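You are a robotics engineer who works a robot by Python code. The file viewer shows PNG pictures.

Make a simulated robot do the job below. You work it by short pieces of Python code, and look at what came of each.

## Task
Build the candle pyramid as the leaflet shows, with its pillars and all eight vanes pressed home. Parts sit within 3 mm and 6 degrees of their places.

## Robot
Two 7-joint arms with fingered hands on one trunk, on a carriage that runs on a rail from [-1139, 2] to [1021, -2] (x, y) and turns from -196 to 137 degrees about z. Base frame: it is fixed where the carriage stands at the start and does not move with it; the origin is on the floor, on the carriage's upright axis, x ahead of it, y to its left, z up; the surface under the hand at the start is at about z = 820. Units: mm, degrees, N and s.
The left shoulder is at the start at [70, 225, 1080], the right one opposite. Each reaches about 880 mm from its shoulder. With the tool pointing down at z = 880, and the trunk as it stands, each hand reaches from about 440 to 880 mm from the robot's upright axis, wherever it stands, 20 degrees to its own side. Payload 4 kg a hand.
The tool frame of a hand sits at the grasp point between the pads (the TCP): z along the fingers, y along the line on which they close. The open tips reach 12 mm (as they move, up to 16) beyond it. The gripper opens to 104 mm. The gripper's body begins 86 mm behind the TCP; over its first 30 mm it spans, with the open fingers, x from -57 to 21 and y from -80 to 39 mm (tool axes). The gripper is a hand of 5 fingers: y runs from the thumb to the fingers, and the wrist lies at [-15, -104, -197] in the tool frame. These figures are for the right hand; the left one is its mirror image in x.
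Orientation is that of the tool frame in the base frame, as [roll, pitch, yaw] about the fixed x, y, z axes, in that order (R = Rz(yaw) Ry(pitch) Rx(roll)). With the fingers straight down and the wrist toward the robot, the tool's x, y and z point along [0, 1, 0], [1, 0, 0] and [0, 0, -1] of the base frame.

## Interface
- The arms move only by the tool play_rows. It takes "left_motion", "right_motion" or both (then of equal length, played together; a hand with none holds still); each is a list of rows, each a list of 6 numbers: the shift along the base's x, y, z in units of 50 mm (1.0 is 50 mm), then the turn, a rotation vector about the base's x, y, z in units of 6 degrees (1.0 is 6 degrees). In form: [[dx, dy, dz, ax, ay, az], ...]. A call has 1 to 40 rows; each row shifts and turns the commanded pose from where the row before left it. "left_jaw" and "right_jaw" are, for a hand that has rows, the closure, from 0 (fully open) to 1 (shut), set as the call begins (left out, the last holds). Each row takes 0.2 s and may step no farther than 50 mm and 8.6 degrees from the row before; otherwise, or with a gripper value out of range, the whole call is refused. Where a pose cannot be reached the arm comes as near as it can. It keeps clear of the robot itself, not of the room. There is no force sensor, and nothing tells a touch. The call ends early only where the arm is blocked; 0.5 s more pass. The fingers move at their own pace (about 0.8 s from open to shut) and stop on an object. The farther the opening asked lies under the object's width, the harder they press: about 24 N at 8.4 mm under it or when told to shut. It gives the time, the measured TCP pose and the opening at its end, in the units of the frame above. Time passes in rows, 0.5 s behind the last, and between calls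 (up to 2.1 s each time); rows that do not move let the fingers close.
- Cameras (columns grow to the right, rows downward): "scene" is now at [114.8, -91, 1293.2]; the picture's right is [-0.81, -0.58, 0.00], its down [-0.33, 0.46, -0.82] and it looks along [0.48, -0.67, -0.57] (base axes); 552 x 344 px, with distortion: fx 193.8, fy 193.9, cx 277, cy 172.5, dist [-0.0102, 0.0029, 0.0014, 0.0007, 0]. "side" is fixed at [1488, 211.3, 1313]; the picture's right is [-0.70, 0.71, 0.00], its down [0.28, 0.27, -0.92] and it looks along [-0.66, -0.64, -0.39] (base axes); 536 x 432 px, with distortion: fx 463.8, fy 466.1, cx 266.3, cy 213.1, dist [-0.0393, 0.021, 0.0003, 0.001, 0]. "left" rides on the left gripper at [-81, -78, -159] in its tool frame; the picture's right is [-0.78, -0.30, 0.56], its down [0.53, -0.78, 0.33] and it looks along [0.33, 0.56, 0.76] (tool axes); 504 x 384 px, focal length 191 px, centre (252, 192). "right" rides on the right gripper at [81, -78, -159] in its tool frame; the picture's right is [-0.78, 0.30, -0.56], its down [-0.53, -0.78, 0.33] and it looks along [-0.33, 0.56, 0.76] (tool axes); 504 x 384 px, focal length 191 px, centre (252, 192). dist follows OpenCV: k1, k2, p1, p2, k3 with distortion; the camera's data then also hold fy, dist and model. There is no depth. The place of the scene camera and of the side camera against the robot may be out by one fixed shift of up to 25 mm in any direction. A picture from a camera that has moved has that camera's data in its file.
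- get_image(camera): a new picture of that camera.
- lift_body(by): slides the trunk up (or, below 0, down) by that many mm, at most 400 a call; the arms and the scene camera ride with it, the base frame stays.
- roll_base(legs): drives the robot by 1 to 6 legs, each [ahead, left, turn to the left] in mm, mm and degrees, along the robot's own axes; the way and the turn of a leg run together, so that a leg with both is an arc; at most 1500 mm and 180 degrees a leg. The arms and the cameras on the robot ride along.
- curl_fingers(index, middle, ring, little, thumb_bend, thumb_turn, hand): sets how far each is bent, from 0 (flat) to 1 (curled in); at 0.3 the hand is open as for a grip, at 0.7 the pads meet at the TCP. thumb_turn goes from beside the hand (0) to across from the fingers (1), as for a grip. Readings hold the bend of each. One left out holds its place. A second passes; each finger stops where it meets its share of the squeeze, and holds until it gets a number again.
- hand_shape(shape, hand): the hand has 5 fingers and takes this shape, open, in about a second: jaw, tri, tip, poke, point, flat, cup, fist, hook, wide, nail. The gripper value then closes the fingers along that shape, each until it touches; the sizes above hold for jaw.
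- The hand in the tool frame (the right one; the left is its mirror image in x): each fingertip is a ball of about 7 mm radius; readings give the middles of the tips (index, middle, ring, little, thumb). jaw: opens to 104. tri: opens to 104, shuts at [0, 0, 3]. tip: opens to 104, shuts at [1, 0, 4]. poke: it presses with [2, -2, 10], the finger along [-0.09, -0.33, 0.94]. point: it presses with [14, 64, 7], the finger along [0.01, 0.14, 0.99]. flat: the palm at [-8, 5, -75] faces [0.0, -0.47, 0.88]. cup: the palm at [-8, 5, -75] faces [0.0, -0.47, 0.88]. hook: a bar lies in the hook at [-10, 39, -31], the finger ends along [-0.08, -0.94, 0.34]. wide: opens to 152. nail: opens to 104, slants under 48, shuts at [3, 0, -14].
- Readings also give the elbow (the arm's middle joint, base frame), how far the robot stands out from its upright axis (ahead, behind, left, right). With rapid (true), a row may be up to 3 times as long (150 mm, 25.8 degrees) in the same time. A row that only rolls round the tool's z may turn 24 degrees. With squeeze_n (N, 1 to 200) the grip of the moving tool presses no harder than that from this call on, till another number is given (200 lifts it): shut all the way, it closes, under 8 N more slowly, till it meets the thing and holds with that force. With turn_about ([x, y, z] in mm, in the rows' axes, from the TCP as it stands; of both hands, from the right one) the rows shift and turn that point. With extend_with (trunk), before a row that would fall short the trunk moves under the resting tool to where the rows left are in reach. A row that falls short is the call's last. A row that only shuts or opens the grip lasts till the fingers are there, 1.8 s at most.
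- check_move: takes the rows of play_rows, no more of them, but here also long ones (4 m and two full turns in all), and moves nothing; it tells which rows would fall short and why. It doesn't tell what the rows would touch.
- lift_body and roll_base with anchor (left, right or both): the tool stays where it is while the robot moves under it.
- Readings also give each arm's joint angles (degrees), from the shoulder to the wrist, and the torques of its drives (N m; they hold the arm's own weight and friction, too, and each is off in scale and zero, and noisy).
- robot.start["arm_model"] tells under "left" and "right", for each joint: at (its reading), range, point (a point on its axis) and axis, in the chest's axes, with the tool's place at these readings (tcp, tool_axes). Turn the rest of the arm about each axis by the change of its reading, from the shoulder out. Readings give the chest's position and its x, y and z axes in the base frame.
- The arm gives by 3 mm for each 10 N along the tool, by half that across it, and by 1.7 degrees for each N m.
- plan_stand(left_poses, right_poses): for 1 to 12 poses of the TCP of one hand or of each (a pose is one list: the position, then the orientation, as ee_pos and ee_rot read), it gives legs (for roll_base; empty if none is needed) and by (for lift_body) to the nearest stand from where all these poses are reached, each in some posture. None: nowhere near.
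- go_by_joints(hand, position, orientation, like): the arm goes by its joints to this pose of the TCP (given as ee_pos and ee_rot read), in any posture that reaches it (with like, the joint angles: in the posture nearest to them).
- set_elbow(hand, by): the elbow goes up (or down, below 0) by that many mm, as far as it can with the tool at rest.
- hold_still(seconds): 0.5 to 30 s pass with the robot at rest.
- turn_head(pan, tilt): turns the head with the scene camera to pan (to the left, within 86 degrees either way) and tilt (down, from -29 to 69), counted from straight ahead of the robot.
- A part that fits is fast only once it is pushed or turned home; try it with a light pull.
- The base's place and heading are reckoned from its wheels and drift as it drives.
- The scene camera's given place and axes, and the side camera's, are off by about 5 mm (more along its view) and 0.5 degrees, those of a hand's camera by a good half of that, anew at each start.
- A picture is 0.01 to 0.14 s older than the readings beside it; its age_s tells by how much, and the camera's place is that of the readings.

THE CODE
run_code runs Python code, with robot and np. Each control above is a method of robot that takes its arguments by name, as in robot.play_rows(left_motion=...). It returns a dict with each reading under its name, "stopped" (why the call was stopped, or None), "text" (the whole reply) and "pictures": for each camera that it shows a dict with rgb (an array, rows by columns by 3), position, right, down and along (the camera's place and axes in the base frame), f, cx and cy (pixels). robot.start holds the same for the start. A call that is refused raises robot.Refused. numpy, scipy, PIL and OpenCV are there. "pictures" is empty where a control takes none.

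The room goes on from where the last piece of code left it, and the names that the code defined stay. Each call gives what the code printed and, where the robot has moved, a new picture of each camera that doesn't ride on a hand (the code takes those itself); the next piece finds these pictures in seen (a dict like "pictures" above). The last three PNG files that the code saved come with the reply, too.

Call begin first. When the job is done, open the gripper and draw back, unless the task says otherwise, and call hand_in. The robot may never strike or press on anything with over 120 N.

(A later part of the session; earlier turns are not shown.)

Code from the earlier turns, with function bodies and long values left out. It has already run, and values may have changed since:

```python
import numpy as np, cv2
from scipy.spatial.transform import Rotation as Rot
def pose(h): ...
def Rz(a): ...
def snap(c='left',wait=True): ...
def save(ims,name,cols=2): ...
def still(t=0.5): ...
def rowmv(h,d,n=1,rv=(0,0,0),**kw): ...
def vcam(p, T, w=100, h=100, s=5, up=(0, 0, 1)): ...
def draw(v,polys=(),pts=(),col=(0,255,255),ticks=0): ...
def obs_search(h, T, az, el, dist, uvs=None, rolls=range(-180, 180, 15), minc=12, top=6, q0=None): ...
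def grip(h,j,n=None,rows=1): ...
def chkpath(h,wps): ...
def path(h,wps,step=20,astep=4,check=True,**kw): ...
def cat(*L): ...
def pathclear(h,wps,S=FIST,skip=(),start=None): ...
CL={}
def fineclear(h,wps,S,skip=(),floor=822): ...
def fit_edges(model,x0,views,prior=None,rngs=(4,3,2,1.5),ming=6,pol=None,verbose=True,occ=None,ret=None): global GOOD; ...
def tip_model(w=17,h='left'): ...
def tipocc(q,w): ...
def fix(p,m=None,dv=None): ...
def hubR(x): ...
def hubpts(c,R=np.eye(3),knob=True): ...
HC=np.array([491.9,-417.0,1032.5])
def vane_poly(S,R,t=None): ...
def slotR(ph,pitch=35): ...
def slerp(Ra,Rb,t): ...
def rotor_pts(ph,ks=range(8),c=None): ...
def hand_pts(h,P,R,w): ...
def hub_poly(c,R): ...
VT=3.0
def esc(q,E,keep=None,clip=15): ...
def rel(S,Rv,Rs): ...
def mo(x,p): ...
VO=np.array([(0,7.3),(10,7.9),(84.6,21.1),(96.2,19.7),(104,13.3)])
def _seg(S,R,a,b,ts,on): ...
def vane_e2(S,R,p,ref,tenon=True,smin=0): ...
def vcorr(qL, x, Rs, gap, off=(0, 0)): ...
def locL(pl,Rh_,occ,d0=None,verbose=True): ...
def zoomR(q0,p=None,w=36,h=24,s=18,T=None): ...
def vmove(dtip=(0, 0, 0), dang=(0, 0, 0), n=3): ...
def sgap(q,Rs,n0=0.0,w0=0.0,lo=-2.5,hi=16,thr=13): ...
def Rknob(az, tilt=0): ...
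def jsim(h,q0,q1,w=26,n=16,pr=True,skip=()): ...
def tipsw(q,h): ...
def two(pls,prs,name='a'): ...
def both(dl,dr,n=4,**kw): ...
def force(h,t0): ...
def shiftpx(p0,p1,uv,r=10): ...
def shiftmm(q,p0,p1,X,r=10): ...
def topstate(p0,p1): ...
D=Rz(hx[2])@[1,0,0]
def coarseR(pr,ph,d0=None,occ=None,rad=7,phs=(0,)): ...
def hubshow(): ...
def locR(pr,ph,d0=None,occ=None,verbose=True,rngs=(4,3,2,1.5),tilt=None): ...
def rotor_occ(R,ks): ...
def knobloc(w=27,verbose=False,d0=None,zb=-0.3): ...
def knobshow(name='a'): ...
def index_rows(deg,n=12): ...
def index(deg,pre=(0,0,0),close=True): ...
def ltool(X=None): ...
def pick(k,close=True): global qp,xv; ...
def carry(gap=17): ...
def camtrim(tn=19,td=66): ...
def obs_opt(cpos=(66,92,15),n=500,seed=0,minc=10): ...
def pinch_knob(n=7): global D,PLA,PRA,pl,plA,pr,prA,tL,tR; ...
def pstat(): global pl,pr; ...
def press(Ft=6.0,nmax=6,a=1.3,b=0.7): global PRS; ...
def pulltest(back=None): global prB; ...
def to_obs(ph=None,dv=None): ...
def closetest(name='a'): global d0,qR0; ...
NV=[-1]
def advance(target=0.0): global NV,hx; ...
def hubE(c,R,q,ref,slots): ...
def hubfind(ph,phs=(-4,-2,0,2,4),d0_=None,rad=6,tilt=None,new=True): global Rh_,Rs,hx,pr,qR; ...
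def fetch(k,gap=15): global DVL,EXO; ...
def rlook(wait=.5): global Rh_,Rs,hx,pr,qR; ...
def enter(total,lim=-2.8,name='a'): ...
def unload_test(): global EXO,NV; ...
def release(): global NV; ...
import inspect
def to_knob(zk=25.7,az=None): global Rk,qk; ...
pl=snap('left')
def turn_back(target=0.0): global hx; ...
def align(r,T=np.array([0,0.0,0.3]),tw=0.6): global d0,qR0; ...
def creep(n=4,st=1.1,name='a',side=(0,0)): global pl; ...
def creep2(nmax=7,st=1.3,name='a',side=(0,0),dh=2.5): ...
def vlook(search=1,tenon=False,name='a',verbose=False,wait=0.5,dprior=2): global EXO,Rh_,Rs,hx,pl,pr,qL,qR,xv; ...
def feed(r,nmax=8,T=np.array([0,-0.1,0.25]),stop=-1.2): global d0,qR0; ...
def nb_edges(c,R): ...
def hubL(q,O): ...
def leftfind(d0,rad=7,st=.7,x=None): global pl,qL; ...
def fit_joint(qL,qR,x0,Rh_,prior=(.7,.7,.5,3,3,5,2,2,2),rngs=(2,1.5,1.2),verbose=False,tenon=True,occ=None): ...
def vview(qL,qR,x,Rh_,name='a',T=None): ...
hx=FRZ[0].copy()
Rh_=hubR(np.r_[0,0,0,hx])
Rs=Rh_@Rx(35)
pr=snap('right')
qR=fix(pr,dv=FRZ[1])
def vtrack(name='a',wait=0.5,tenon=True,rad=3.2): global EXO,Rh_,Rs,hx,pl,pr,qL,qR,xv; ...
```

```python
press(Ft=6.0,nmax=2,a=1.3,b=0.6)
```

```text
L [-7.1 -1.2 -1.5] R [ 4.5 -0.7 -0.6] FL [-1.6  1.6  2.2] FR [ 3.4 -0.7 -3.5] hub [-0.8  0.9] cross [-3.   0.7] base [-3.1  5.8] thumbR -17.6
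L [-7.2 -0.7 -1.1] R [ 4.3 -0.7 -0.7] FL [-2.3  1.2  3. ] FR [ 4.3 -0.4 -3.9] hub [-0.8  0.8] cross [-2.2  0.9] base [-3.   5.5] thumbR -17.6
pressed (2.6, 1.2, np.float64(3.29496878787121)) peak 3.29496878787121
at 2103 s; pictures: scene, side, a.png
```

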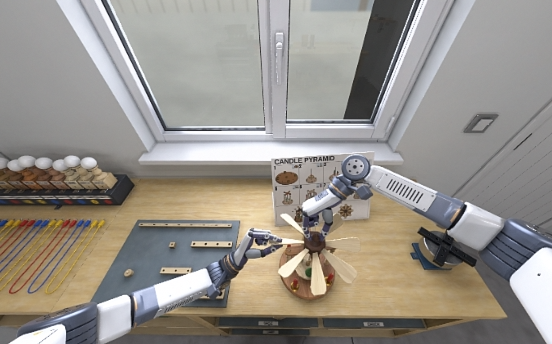

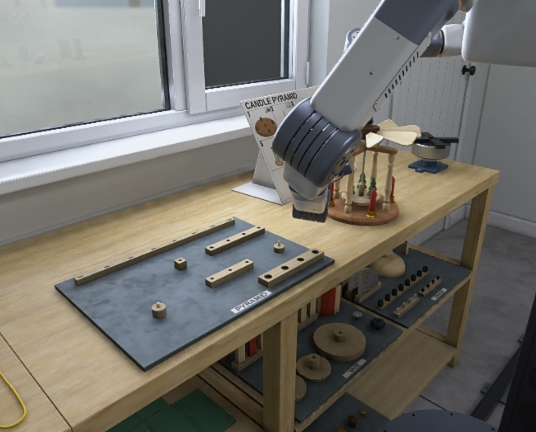

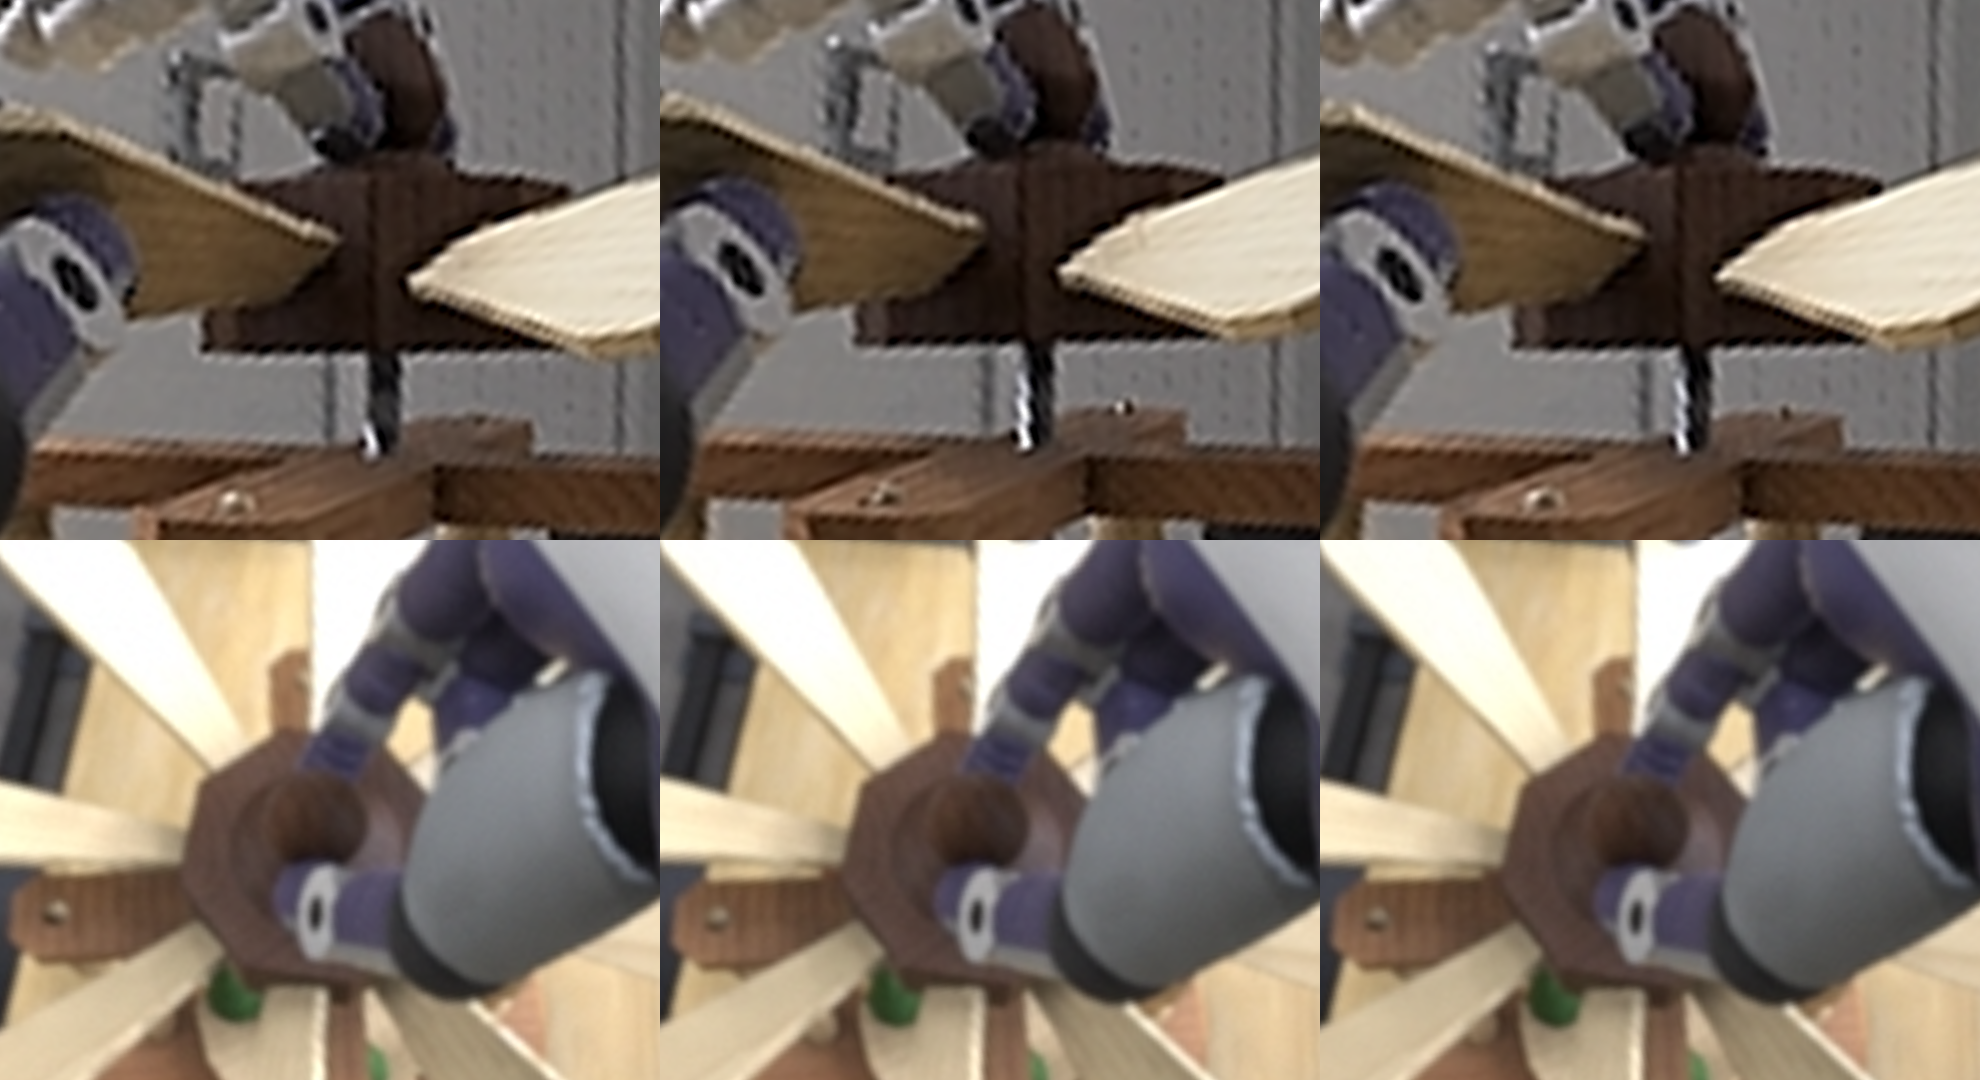

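```python
unload_test()
```

```text
gap 40.9 tips [[-0.1, 28.6, 3.9], [-9.1, -4.2, -48.9], [-25.7, -6.8, -55.3], [-36.9, -8.6, -62.6], [0.0, -29.3, 3.5]]
((16.1, 'rotor', [0.0, -28.0, 2.0]), [492.0, -423.0, 1065.0])
right at [ 469.4 -516.1 1134.4] err [-0.6  -0.92 -0.6 ] q [56.2, 29.8, -89.8, 122.3, -14.0, -106.6, 37.5] elbow [218.2, -325.3, 1239.5] tips [[-0.1, 28.6, 3.9], [-9.1, -4.2, -48.9], [0.0, -29.3, 3.5]]
hub [ 1.3 -1.6 -2.3] dv [0.9 5.2 0.3] [(np.float64(21.1), np.float64(-2.3)), (np.float64(21.1), np.float64(-2.3)), (np.float64(20.5), np.float64(-4.2))]
hub moved [-0.04 -0.02 -0.02] [ 1.3 -1.6 -2.3] L [ 596.1 -420.1 1039.6] gap [(0.6, 28)]
hub moved [ 0.84 -0.32 -0.01] [ 1.3 -1.5 -2.2] L [ 596.4 -419.2 1038.9] gap [(0.5, 28)]
hub [ 2.8 -1.6 -1.8] dv [-2.9  6.4  0.3] [(np.float64(23.1), np.float64(-1.8)), (np.float64(23.1), np.float64(-1.8)), (np.float64(22.6), np.float64(-3.7))]
hub moved [ 3.88 -1.05  0.04] [ 2.8 -1.6 -1.8] L [ 599.6 -419.4 1039. ] gap [(0.6, 26)]
hub [ 0.4 -1.9 -2. ] dv [-2.9  6.3  0.3] [(np.float64(23.1), np.float64(-2.0)), (np.float64(23.1), np.float64(-2.0)), (np.float64(23.1), np.float64(-2.0))]
hub moved [ 3.86 -0.91 -0.  ] [ 0.4 -1.9 -2. ] L [ 599.5 -419.4 1039.1] gap [(0.6, 29)]
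hub moved [ 4.31 -1.12 -0.02] [ 1.1 -1.7 -2.1] L [ 599.9 -420.3 1038.4] gap [(0.6, 26)]
hub [ 1.5 -1.5 -1.5] dv [0.9 6.5 0.4] [(np.float64(22.0), np.float64(-1.5)), (np.float64(22.0), np.float64(-1.6)), (np.float64(22.0), np.float64(-1.6))]
hub moved [ 0.06 -1.29 -0.08] [ 1.5 -1.5 -1.5] L [ 594.9 -419.5 1038.8] gap [(0.5, 26)]
at 2120 s; pictures: scene, side, a.png
```

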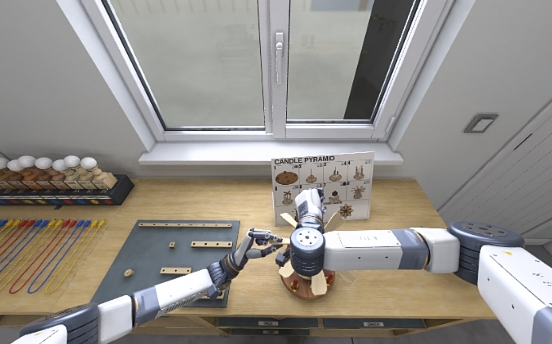

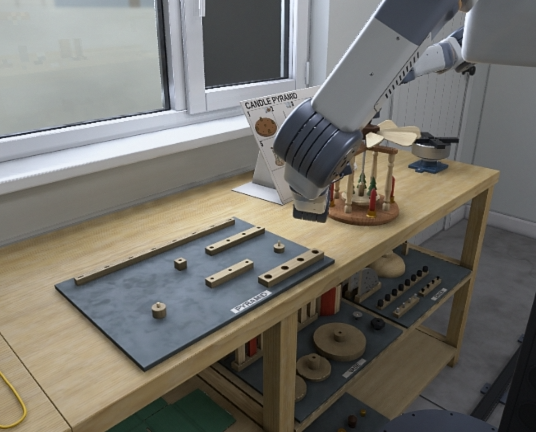

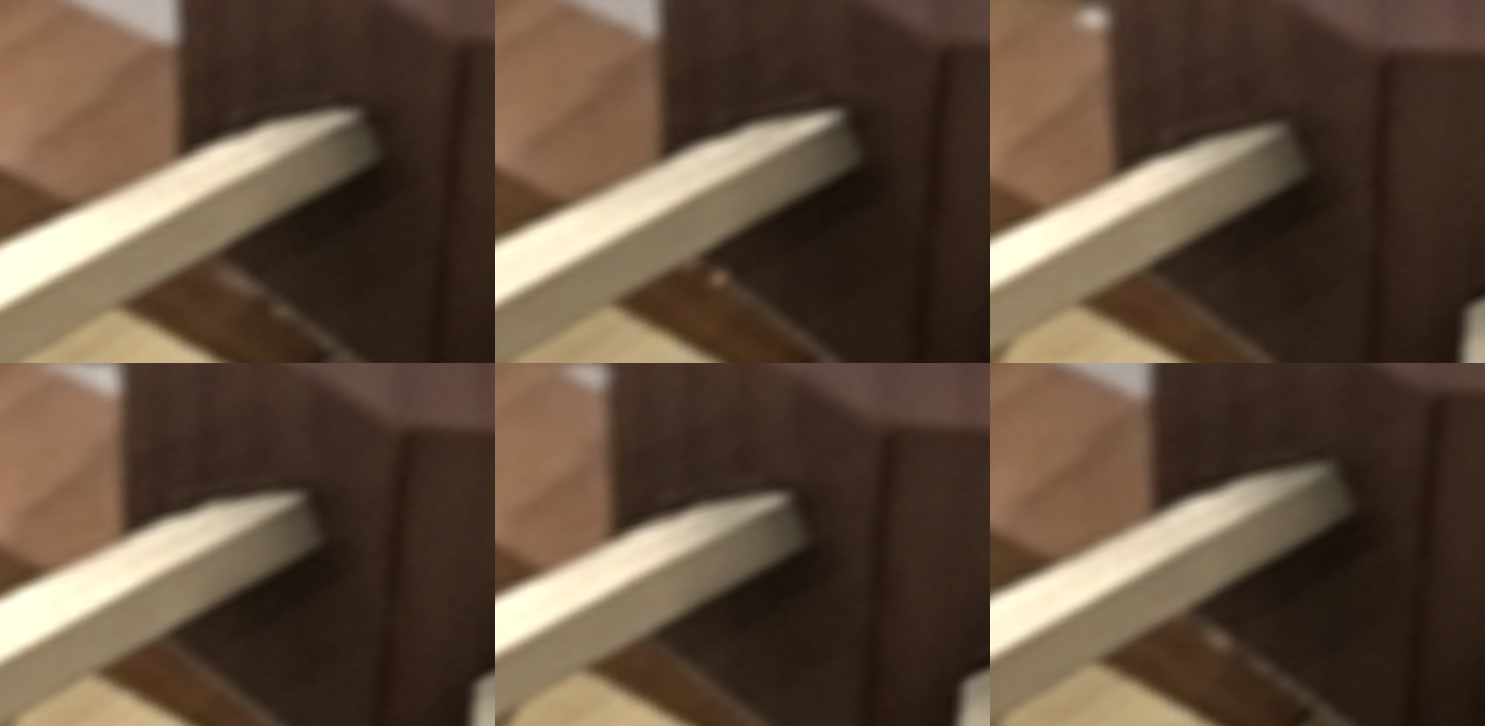

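```python
CL['rotor']=rotor_pts(hx[2],ks=NV+[0]); to_knob(); pinch_knob()
L=[(pl,pr)]; n=0
for i in range(5):
    both(Rs[:,0]*1.1,-D*0.6); FL,FR=pstat(); n+=1; L.append((pl,pr))
    if (FL[0]-FR[0])/2>2.6: break
two([L[0][0],L[-1][0]],[L[0][1],L[-1][1]]); print(n)
```

```text
((17.8, 'hub', [0.0, 27.0, 4.0]), [488.0, -423.0, 1094.0])
right at [ 490.  -424.3 1095.3] err [ 2.24 -0.89  1.09] q [56.5, 41.1, -67.6, 92.8, 110.5, -79.5, -35.8] elbow [162.8, -303.6, 1268.0] tips [[-0.2, 27.7, 4.7], [-8.4, -4.0, -46.7], [0.3, -29.3, 3.3]]
knob err [  0.1   0.9 -33.5] [ 0.   3.6 -0.3]
knob err [ 0.5 -0.9 -2.8] [ 1.7  2.6 -0.3]
knob err [ 0.4  0.5 -3. ] [ 0.6  3.5 -0.3] [ 490.6 -423.1 1063.5]
knob err [-1.  -0.2  2.8] [ 0.6  4.  -0.3] [ 490.6 -423.3 1059.3]
knob err [-0.2  0.   0.4] [ 1.8  3.9 -0.3] [ 489.5 -423.9 1061.9]
gap 25.2 tips [[-0.4, 18.9, 3.3], [-8.4, -4.0, -46.7], [-25.0, -6.2, -55.2], [-35.6, -7.9, -61.0], [0.1, -20.1, 3.5]]
gap 17.4 tips [[0.5, 14.6, 4.5], [-9.2, -4.6, -48.8], [-25.5, -7.6, -58.1], [-36.3, -8.6, -64.5], [0.5, -16.8, 3.4]]
on closing hub [0.3 0.1] cross [0.5 0. ] base [-0.   0.4] 17.1 [0.5, 14.6, 4.5] [0.5, -16.8, 3.4]
L [ 0.8 -0.8 -0.1] R [-1.2  0.2  0. ] FL [ 1.   0.3 -0.3] FR [-2.3  0.2 -0.1] hub [0.6 0. ] cross [ 0.8 -0. ] base [ 0.7 -0.2] thumbR -16.5
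L [ 1.9 -0.4  0. ] R [-1.2 -0.  -0.1] FL [ 2.1 -0.1 -0.6] FR [-1.7 -0.4 -1.3] hub [ 0.5 -0.1] cross [0.6 0.2] base [ 0.8 -2.9] thumbR -16.5
L [ 2.1 -0.5  0.2] R [-1.6  0.1  0.5] FL [ 3.3 -0.3 -1. ] FR [-3.3 -0.1  0.1] hub [0.8 0.1] cross [ 1. -0.] base [ 0.7 -1.4] thumbR -16.5
3
at 2140 s; pictures: scene, side, a.png
```

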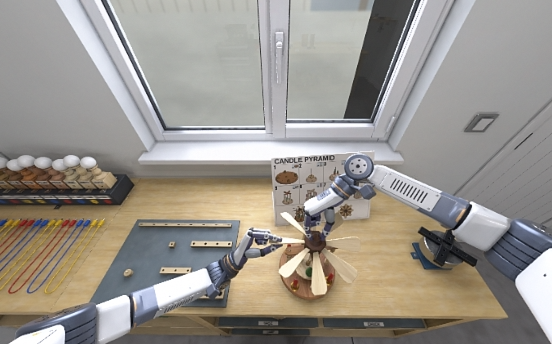

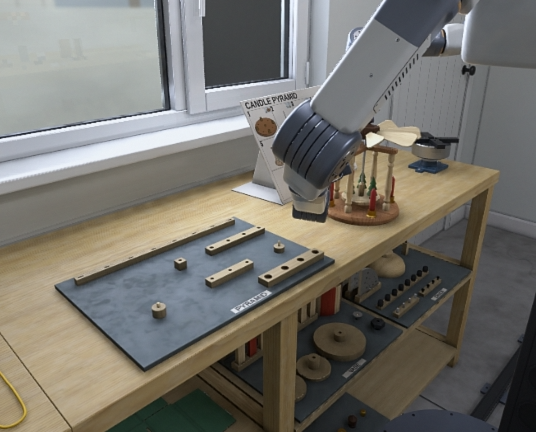

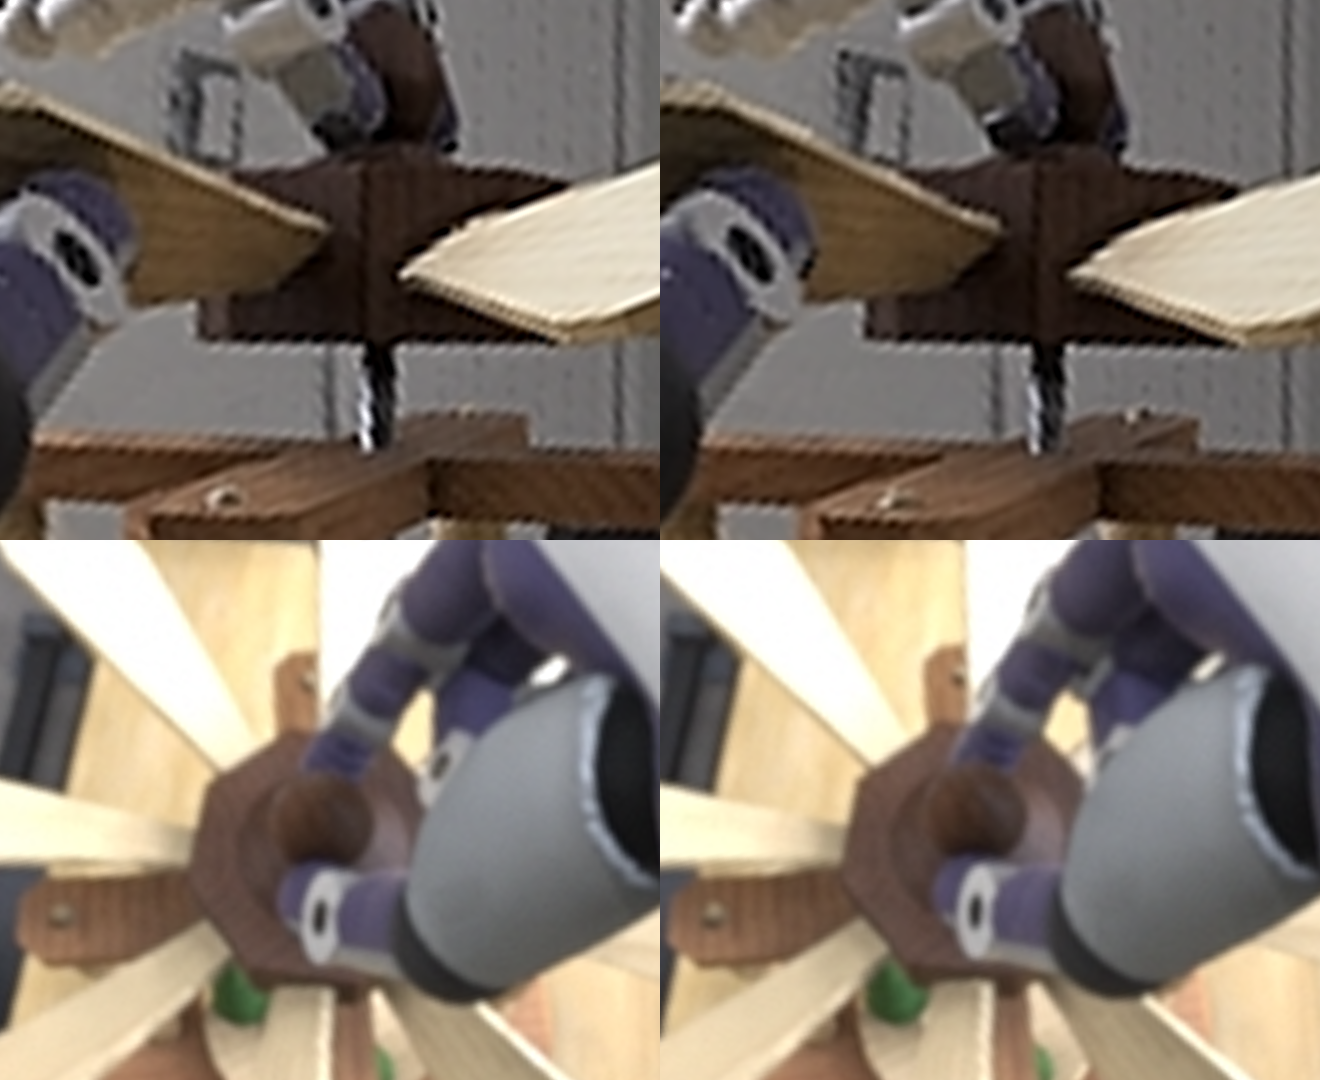

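```python
both(-Rs[:,0]*2.6,D*1.4); pstat()
grip('left',0.78,200); rowmv('left',Rz(hx[2])@[55,0,1],6); still(0.6); NV=NV+[0]
grip('right',0.6,200); still(0.6)
to_obs(); hubfind(hx[2],phs=[-4,-2,0,2,4],d0_=qR['dv'],rad=6,tilt=[1,-1])
pl=snap('left')
save([hubshow(),vcam(fix(pl),HC+[0,0,-10],200,150,5)['rgb']],'a')
```

```text
L [ 1.7 -0.8 -0.2] R [-1.5  0.9  0.8] FL [ 1.7  0.3 -0.7] FR [-2.3  0.5 -1.2] hub [0.3 0.1] cross [ 0.3 -0.1] base [ 0.6 -1. ] thumbR -16.5
gap 23.7 tips [[0.5, 19.0, 3.6], [9.5, -4.5, -46.4], [25.3, -7.1, -56.5], [36.4, -7.7, -63.1], [0.3, -19.2, 3.2]]
gap 40.7 tips [[-0.2, 27.7, 3.7], [-8.5, -2.8, -46.9], [-24.4, -7.3, -56.2], [-36.9, -8.3, -62.0], [-0.4, -28.7, 2.8]]
((20.2, 'rotor', [0.0, -28.0, 2.0]), [490.0, -423.0, 1069.0])
right at [ 469.5 -515.2 1134.5] err [-0.97  0.5  -0.5 ] q [56.5, 29.4, -90.0, 122.1, -13.9, -107.3, 38.2] elbow [221.0, -328.3, 1238.1] tips [[-0.2, 27.7, 3.7], [-8.5, -2.8, -46.9], [-0.4, -28.7, 2.8]]
hub [ 0.8 -0.  -2.9] dv [ 1.1  5.2 -0.1] [(np.float64(20.1), np.float64(-2.9)), (np.float64(20.1), np.float64(-2.9)), (np.float64(19.3), np.float64(-4.6))]
at 2154 s; pictures: scene, side, a.png
```

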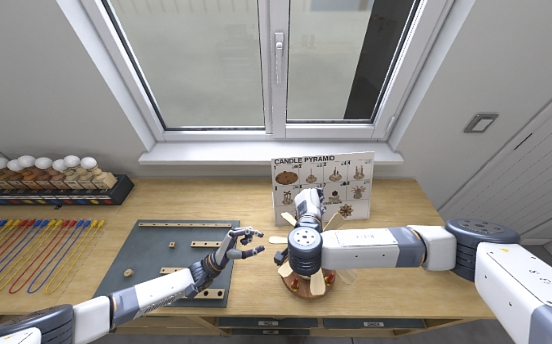

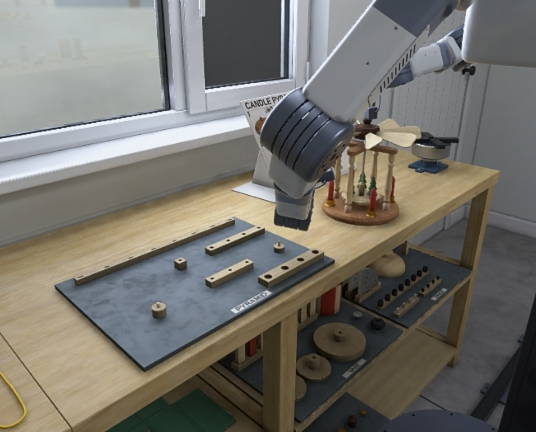

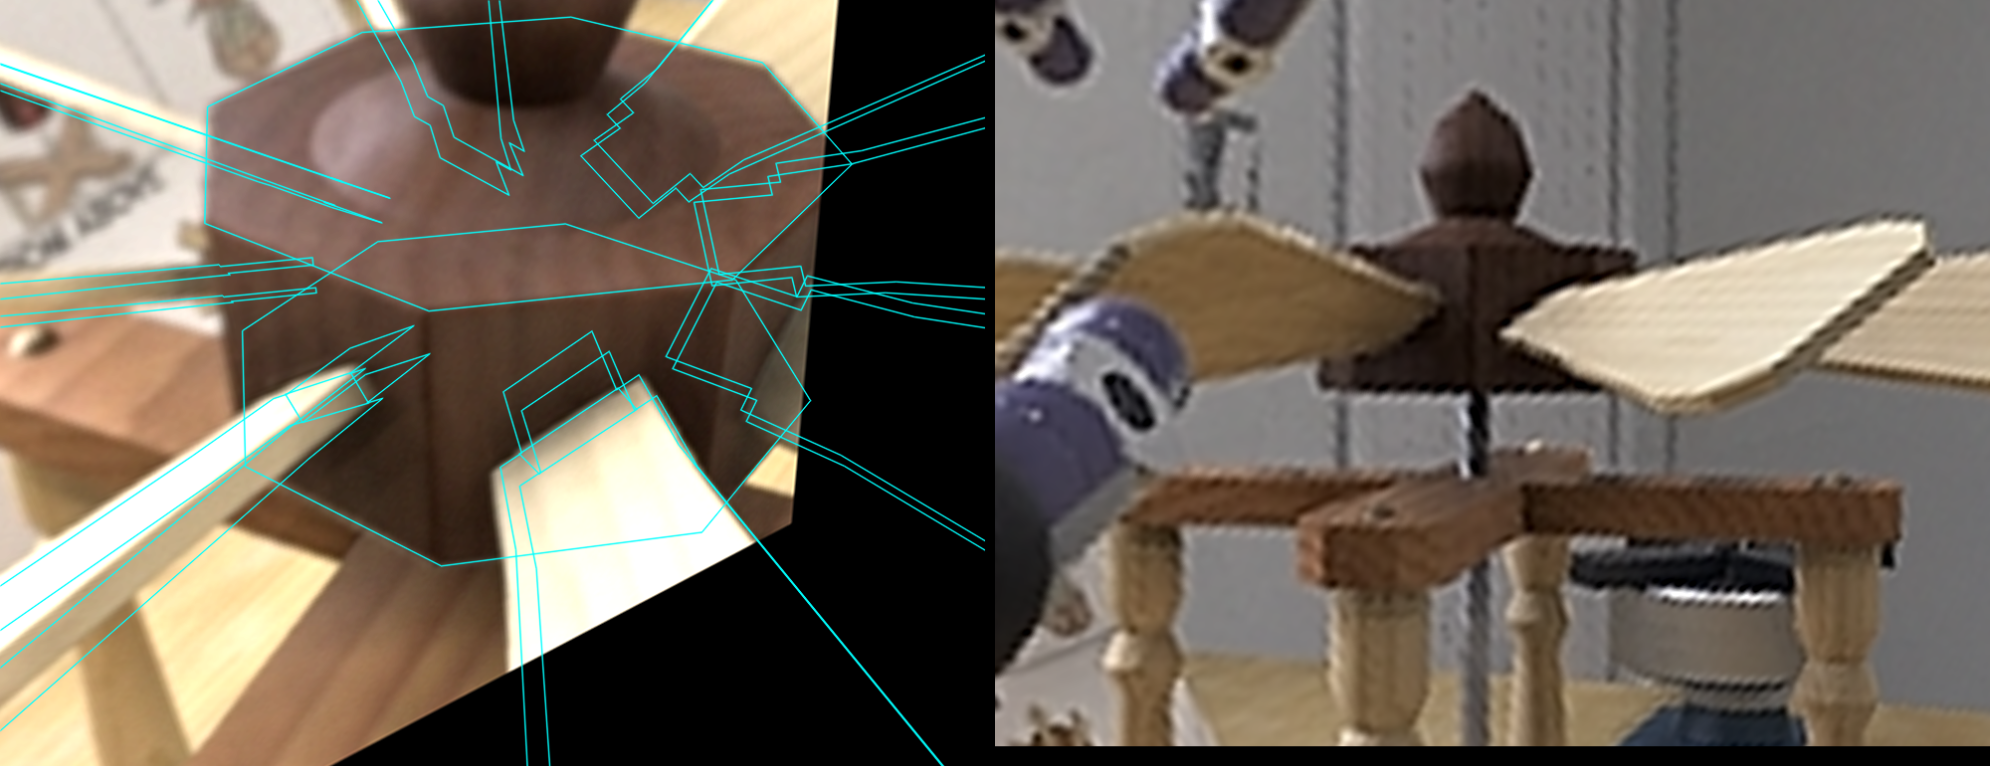

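```python
CL['rotor']=rotor_pts(hx[2],ks=NV); CL['hub']=hubpts(HC,Rh_)
P0,R0=pose('left'); WL=[(P0+[70,0,25],R0)]
print(pathclear('left',WL,skip=('lefth',))); path('left',WL,step=20)
P0,R0=pose('right'); Rk=Rknob(180,30)
WR=[(np.array([P0[0],P0[1],1150.]),R0),(np.array([460,-482,1175.]),slerp(R0,Rk,.5)),(np.array([545,-440,1160.]),Rk)]
CL['lefth']=hand_pts('left',*pose('left'),18); c=fineclear('right',WR,tip_model(27,'right')); print(c,pathclear('right',WR)); assert c[0][0]>8
path('right',WR,step=25,astep=6); still(0.8)
pl=snap('left'); pr=snap('right')
save([vcam(fix(pr),HC,330,300,3)['rgb'],vcam(fix(pl),HC+[0,0,-90],330,300,3)['rgb']],'a')
```

```text
(48.1, 'hub', 6, array([ 674., -420., 1048.]))
left at [ 721.5 -420.4 1064.6] err [ 1.1 -0.7  0.3] q [23.2, 47.3, -74.9, 79.5, 31.0, 71.3, 66.2] elbow [1054.3, -172.3, 1184.2] tips [[0.9, 18.3, 3.4], [8.9, -3.1, -46.6], [0.3, -19.2, 3.2]]
((39.8, 'hub', [5.0, -40.0, -51.0]), [470.0, -515.0, 1099.0]) (25.7, 'tt', 2, array([ 470., -515., 1112.]))
right at [ 545.3 -442.1 1158.8] err [ 0.3 -2.1 -1.2] q [61.7, 32.2, -63.5, 90.3, 110.1, -84.4, -27.2] elbow [202.1, -340.4, 1277.2] tips [[1.3, 14.2, 4.2], [-8.9, -2.7, -47.2], [-0.2, -15.5, 3.1]]
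at 2161 s; pictures: scene, side, a.png
```

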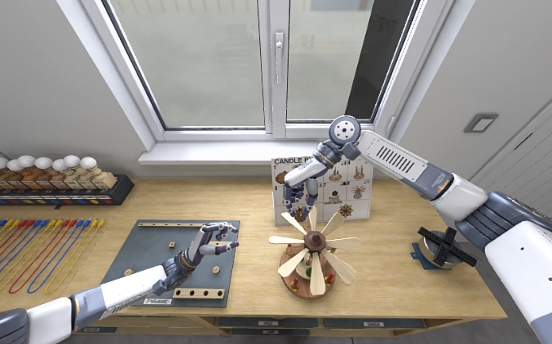

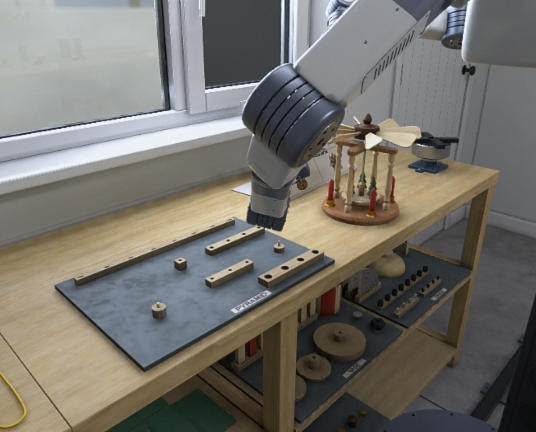

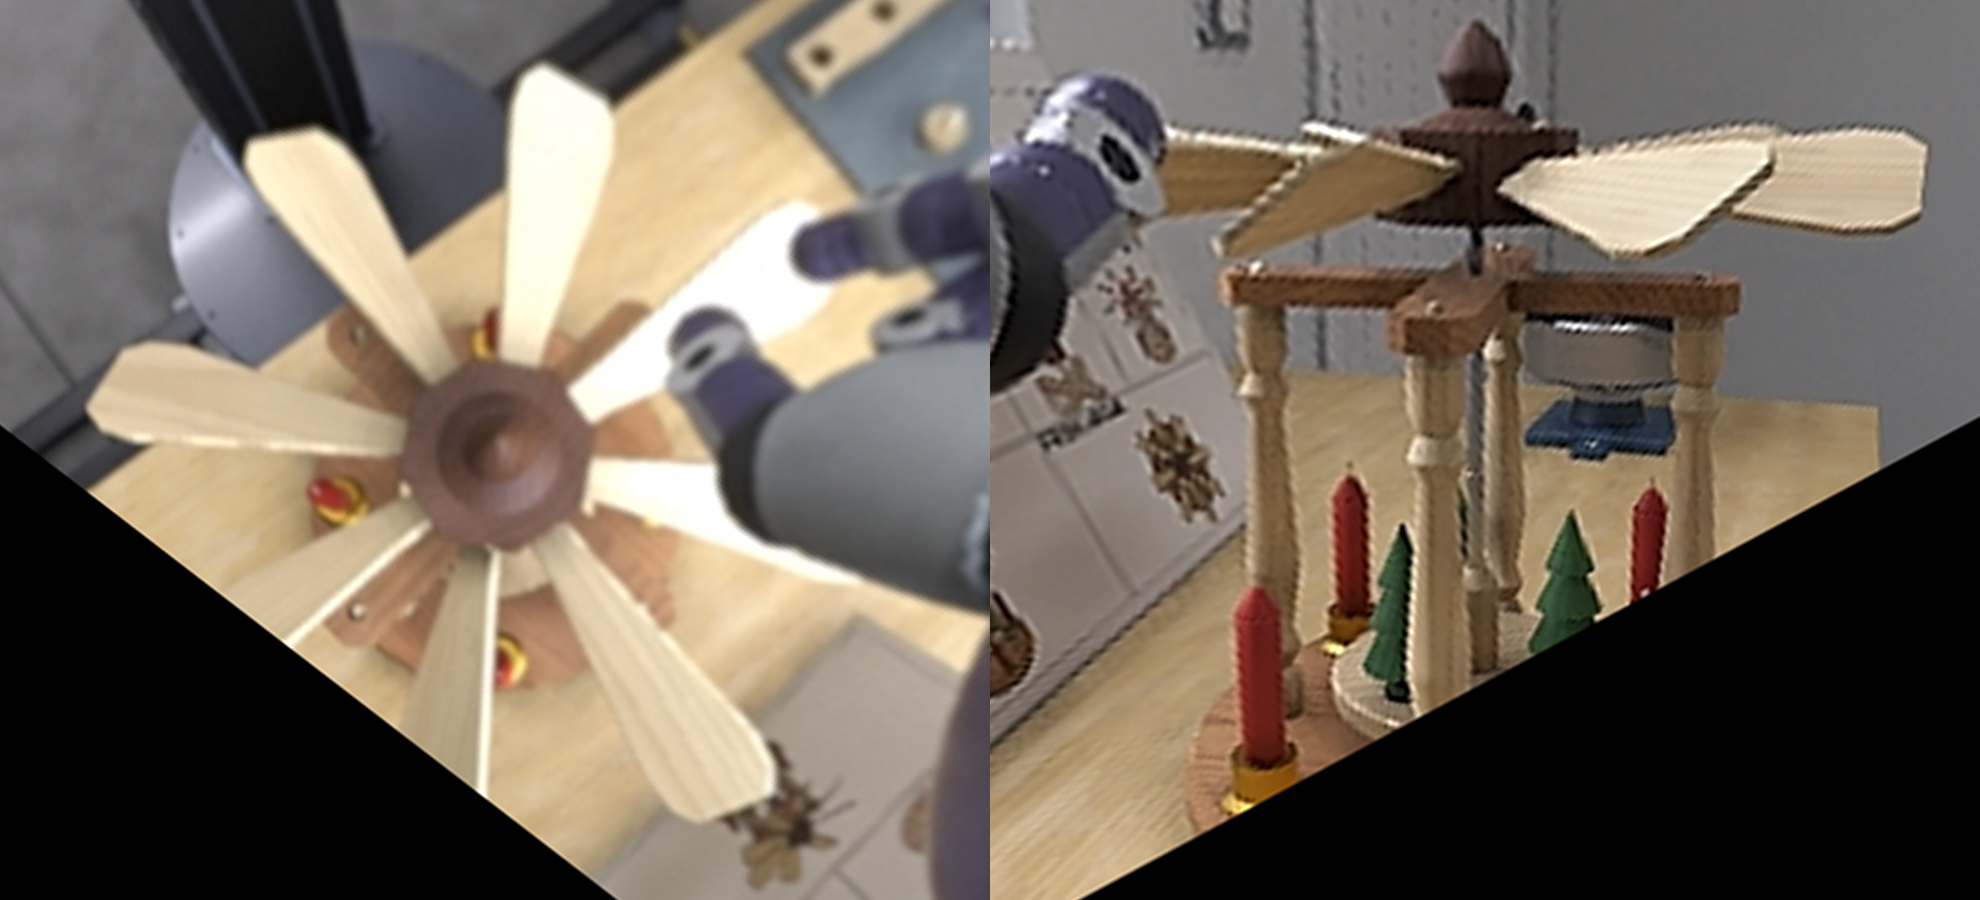

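```python
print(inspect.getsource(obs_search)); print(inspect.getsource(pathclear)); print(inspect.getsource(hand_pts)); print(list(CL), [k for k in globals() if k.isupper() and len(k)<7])
q=fix(pr); Rr=hubR(np.r_[0,0,0,hx])
def rot_edges(x,p):
    c,R=x[:3],hubR(x); L=[]
    for k in range(8):
        Rv=R@slotR(45*k); S=c+Rv[:,0]*30; Rv0=Rr@slotR(45*k); cc=(p['position']-HC)@Rv0
        for sg in(1,-1):
            z=-VT/2*np.sign(cc[2]) if sg*cc[1]>0 else VT/2*np.sign(cc[2])
            L.append(_seg(S,Rv,(10,sg*VO[1,1],z),(84.6,sg*VO[2,1],z),np.linspace(.05,.95,8),[0,sg,0]))
        L.append(_seg(S,Rv,(104,-13,VT/2),(104,13,VT/2),(.2,.5,.8),[1,0,0]))
    return cat(*L)
x=fit_edges(rot_edges,np.r_[HC-qR['dv'][:3],hx],[q],prior=[4,4,3,1,1,3],rngs=(5,3,2,1.5),occ=tipocc(q,14),verbose=True)
R=hubR(x); v=vcam(q,HC,300,300,4)
save([draw(v,hub_poly(x[:3],R)[:1]+sum([vane_poly(x[:3]+R@slotR(45*k)[:,0]*30,R@slotR(45*k))[:1] for k in range(8)],[]))],'a')
```

```text
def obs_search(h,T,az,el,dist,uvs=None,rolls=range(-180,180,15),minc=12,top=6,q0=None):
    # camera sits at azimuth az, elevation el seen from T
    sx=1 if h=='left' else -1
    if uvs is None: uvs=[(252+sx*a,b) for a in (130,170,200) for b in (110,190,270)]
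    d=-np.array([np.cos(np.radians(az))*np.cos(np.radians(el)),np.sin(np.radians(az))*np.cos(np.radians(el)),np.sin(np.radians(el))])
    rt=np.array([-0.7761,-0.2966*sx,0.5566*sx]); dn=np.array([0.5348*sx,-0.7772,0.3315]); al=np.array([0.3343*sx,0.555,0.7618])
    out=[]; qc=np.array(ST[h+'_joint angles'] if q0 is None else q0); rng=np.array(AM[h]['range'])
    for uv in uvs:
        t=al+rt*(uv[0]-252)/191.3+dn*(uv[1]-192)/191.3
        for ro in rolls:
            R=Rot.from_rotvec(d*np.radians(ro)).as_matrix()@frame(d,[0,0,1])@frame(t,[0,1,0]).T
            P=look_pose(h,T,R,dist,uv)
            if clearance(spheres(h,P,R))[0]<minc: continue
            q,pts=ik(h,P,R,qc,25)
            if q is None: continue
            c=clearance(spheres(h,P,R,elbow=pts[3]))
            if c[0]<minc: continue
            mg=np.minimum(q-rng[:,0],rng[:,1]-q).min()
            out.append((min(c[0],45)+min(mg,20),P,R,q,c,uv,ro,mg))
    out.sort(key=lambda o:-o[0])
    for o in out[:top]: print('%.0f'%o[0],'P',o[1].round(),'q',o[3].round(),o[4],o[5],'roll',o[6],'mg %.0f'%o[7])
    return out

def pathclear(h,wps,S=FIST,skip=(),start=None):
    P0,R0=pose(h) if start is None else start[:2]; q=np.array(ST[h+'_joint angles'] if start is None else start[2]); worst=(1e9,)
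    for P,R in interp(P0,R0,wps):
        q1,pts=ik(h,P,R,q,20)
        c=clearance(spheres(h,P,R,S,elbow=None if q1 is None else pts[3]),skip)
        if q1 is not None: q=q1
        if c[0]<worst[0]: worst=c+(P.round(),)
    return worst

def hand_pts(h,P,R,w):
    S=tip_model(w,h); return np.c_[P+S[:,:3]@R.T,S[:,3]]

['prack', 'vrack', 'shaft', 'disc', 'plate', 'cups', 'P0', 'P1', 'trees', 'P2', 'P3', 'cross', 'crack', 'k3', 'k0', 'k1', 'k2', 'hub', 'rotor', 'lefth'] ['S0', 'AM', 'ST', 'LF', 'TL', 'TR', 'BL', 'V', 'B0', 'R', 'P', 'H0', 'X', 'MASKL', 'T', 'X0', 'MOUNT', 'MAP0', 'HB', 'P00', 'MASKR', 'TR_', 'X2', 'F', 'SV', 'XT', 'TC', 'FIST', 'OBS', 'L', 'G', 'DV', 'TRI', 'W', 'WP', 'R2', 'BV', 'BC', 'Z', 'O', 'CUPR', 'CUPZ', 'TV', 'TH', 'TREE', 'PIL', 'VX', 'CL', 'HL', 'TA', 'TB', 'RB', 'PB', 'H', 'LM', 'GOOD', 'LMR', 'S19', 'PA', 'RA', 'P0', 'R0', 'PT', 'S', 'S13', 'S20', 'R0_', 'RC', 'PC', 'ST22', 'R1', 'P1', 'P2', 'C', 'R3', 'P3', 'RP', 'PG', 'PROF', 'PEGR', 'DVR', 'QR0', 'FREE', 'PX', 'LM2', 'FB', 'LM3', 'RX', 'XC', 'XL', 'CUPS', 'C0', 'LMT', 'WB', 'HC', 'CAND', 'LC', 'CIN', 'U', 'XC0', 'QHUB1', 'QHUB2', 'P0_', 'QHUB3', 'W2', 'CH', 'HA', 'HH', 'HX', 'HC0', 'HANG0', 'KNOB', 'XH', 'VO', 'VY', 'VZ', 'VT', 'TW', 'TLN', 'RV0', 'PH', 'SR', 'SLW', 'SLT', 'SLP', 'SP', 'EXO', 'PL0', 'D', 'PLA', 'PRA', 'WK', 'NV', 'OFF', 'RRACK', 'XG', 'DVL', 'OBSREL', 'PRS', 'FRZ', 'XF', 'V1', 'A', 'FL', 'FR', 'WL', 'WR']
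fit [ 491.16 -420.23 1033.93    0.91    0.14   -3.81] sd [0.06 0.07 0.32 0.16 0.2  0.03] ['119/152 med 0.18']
at 2161 s; pictures: a.png
```

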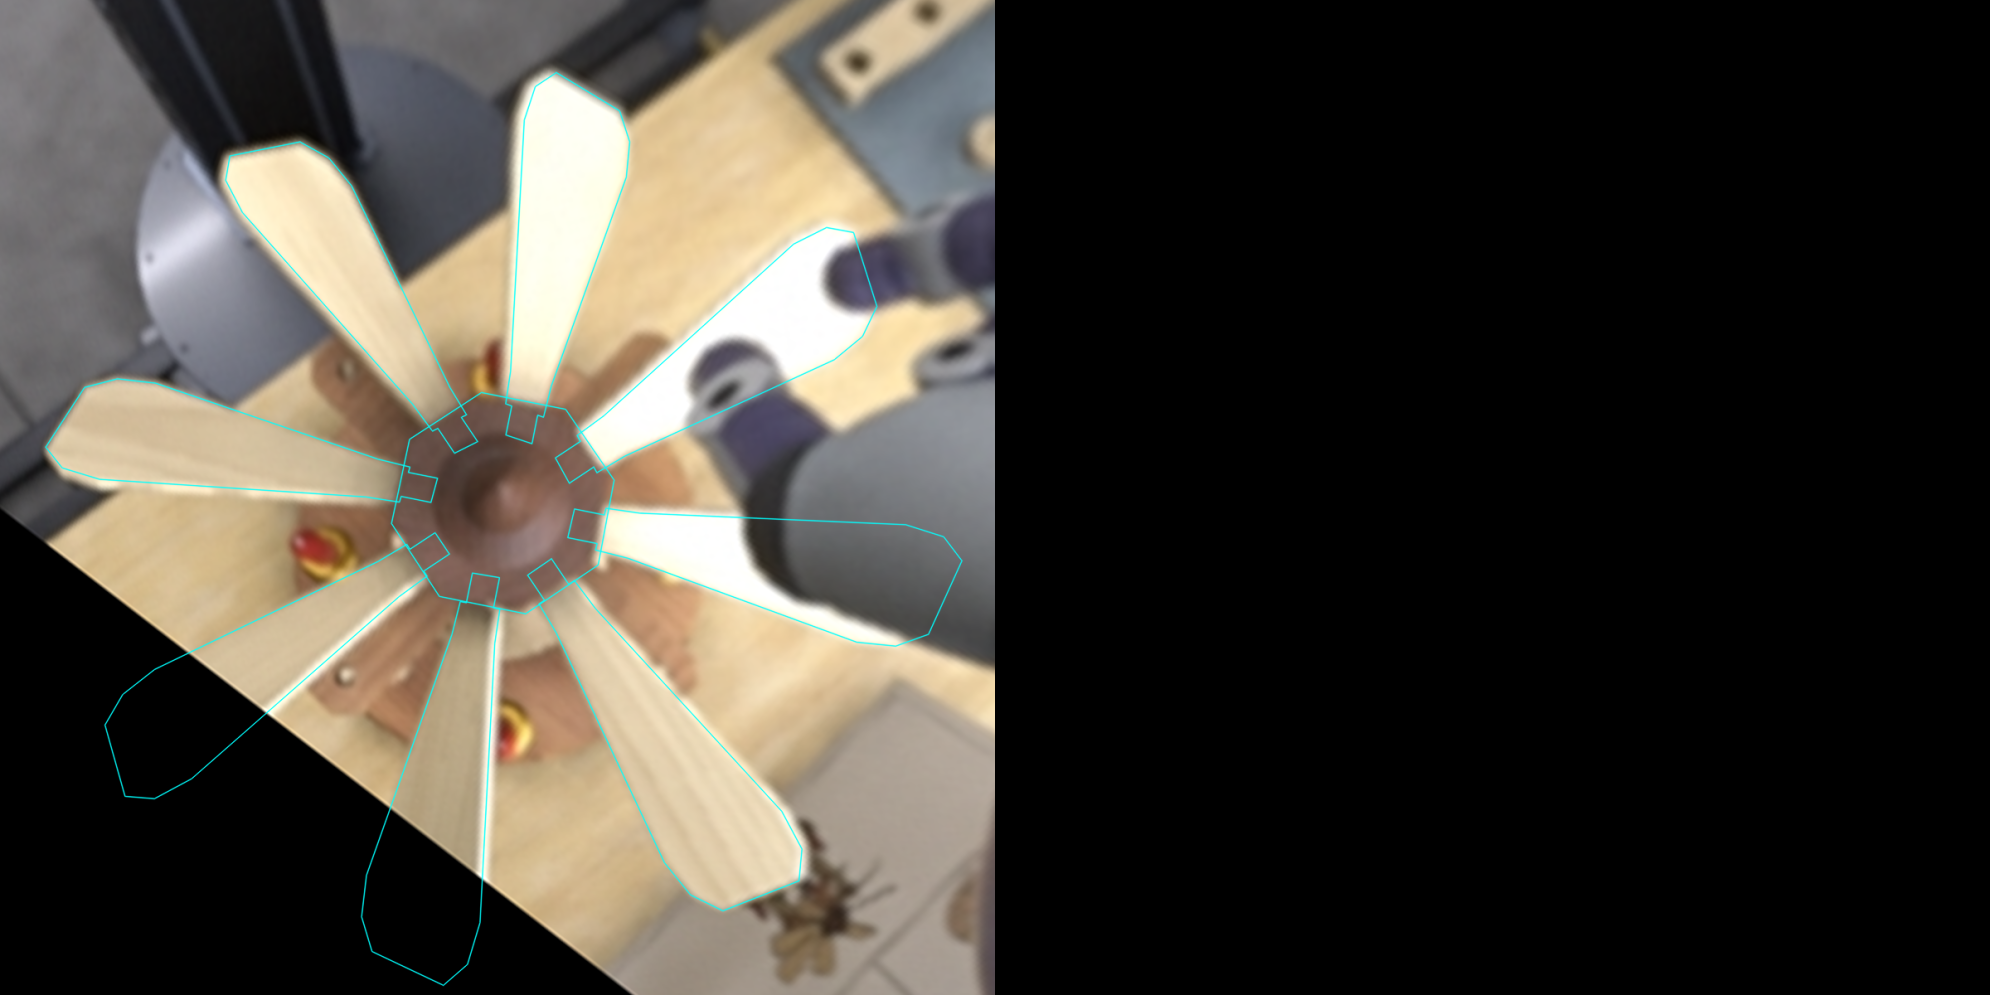

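```python
CL.pop('lefth',None); Tg=np.array([491,-420,905.])
cands=[]
for az in (15,35,55):
    o=obs_search('left',Tg,az,12,270,minc=40,top=2,rolls=range(-180,180,20))
    P0,R0=pose('left')
    for c in o: cands.append((np.degrees(Rot.from_matrix(c[2]@R0.T).magnitude()),az,c))
cands.sort(key=lambda c:c[0])
for a,az,c in cands[:8]: print(round(a),az,c[1].round(),c[3].round(),c[4],c[5],c[6],round(c[7]))
```

```text
65 P [ 669. -522.  908.] q [ 22.  36. -66.  74.  22.  27.  19.] (45.7, 'rotor', 0) (422, 110) roll -20 mg 59
65 P [ 677. -529.  919.] q [ 20.  35. -62.  75.  25.  29.  13.] (46.4, 'hub', 6) (452, 110) roll -20 mg 58
65 P [ 526. -218.  911.] q [ 17.  37. -97.  99.  77.   9. 115.] (45.3, 'rotor', 0) (422, 110) roll -180 mg 45
65 P [ 532. -208.  902.] q [  6.  38. -82. 100.  82.  -5. 103.] (55.9, 'rotor', 0) (452, 110) roll -180 mg 44
65 P [ 455. -218.  911.] q [ -8.  21. -75.  94. 109.  17.  68.] (45.4, 'rotor', 0) (422, 110) roll -180 mg 44
65 P [ 457. -206.  902.] q [ -7.  22. -77.  95. 125.  18.  53.] (56.1, 'rotor', 0) (452, 110) roll -180 mg 39
60 35 [ 680. -460.  941.] [  1.  33. -53.  84.  45.  42.  -7.] (40.5, 'rotor', 0) (452, 190) -20 56
63 15 [ 669. -522.  908.] [ 22.  36. -66.  74.  22.  27.  19.] (45.7, 'rotor', 0) (422, 110) -20 59
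64 15 [ 677. -529.  919.] [ 20.  35. -62.  75.  25.  29.  13.] (46.4, 'hub', 6) (452, 110) -20 58
70 55 [ 683. -382.  893.] [-16.  22. -48.  86.  66.  53. -21.] (40.7, 'crack', 3) (452, 190) -40 45
72 35 [ 693. -455.  908.] [ -7.  31. -41.  92.  46.  20. -23.] (44.6, 'rotor', 0) (422, 110) -20 52
73 35 [ 703. -459.  919.] [ -8.  31. -41.  92.  50.  25. -27.] (54.1, 'rotor', 0) (452, 110) -20 52
84 55 [ 693. -384.  908.] [-24.  20. -35.  98.  66.  33. -55.] (43.6, 'rotor', 0) (422, 110) -20 42
86 55 [ 704. -384.  919.] [-23.  22. -38.  98.  66.  41. -55.] (53.1, 'rotor', 0) (452, 110) -20 43
at 2161 s; pictures: none, as the robot has not moved
```

```python
cands=[]; P0,R0=pose('left')
import io,contextlib
for az,el in ((30,14),(45,14),(40,20)):
    with contextlib.redirect_stdout(io.StringIO()): o=obs_search('left',Tg,az,el,300,minc=55,top=2,rolls=range(-100,61,15))
    for c in o: cands.append((np.degrees(Rot.from_matrix(c[2]@R0.T).magnitude()),az,el,c))
cands.sort(key=lambda c:c[0])
for a,az,el,c in cands[:6]: print(round(a),az,el,c[1].round(),c[3].round(),c[4],c[5],c[6],round(c[7]))
c=cands[0][3]; W=[(np.array([760,(P0[1]+c[1][1])/2,1030.]),slerp(R0,c[2],.6)),(c[1],c[2])]
print(pathclear('left',W),fineclear('left',W,tip_model(18,'left')),chkpath('left',W)[:200])
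```

```text
54 40 20 [ 696. -426.  956.] [ -7.  34. -51.  93.  61.  46.  -5.] (59.4, 'rotor', 2) (452, 270) -40 51
56 30 14 [ 702. -461.  941.] [  3.  39. -55.  86.  45.  38.   1.] (55.8, 'crack', 6) (452, 190) -25 58
58 45 14 [ 690. -409.  975.] [ -6.  33. -54.  88.  50.  59.  -7.] (56.2, 'rotor', 0) (452, 270) -25 56
59 40 20 [ 693. -411.  918.] [-13.  34. -42.  98.  67.  25. -19.] (55.5, 'rotor', 0) (422, 190) -40 46
63 40 20 [ 708. -414.  923.] [-15.  33. -41.  99.  71.  28. -25.] (63.6, 'hub', 3) (452, 190) -40 45
66 40 20 [ 703. -427.  957.] [-13.  36. -42. 101.  61.  29. -28.] (58.5, 'rotor', 0) (452, 190) -25 43
(59.4, 'rotor', 2, array([ 696., -426.,  956.])) ((76.3, 'crack', [15.0, -104.0, -197.0]), [725.0, -421.0, 1061.0]) every row is in reach
left fingertips at the last pose, as now bent (base frame): [[698.0, -441.0, 969.0], [729.0, -395.0, 969.0], [746.0, -391.0, 961.0], [758.0, -390.0, 957.0], [689.0, -416.0, 941.0
at 2161 s; pictures: scene, side
```

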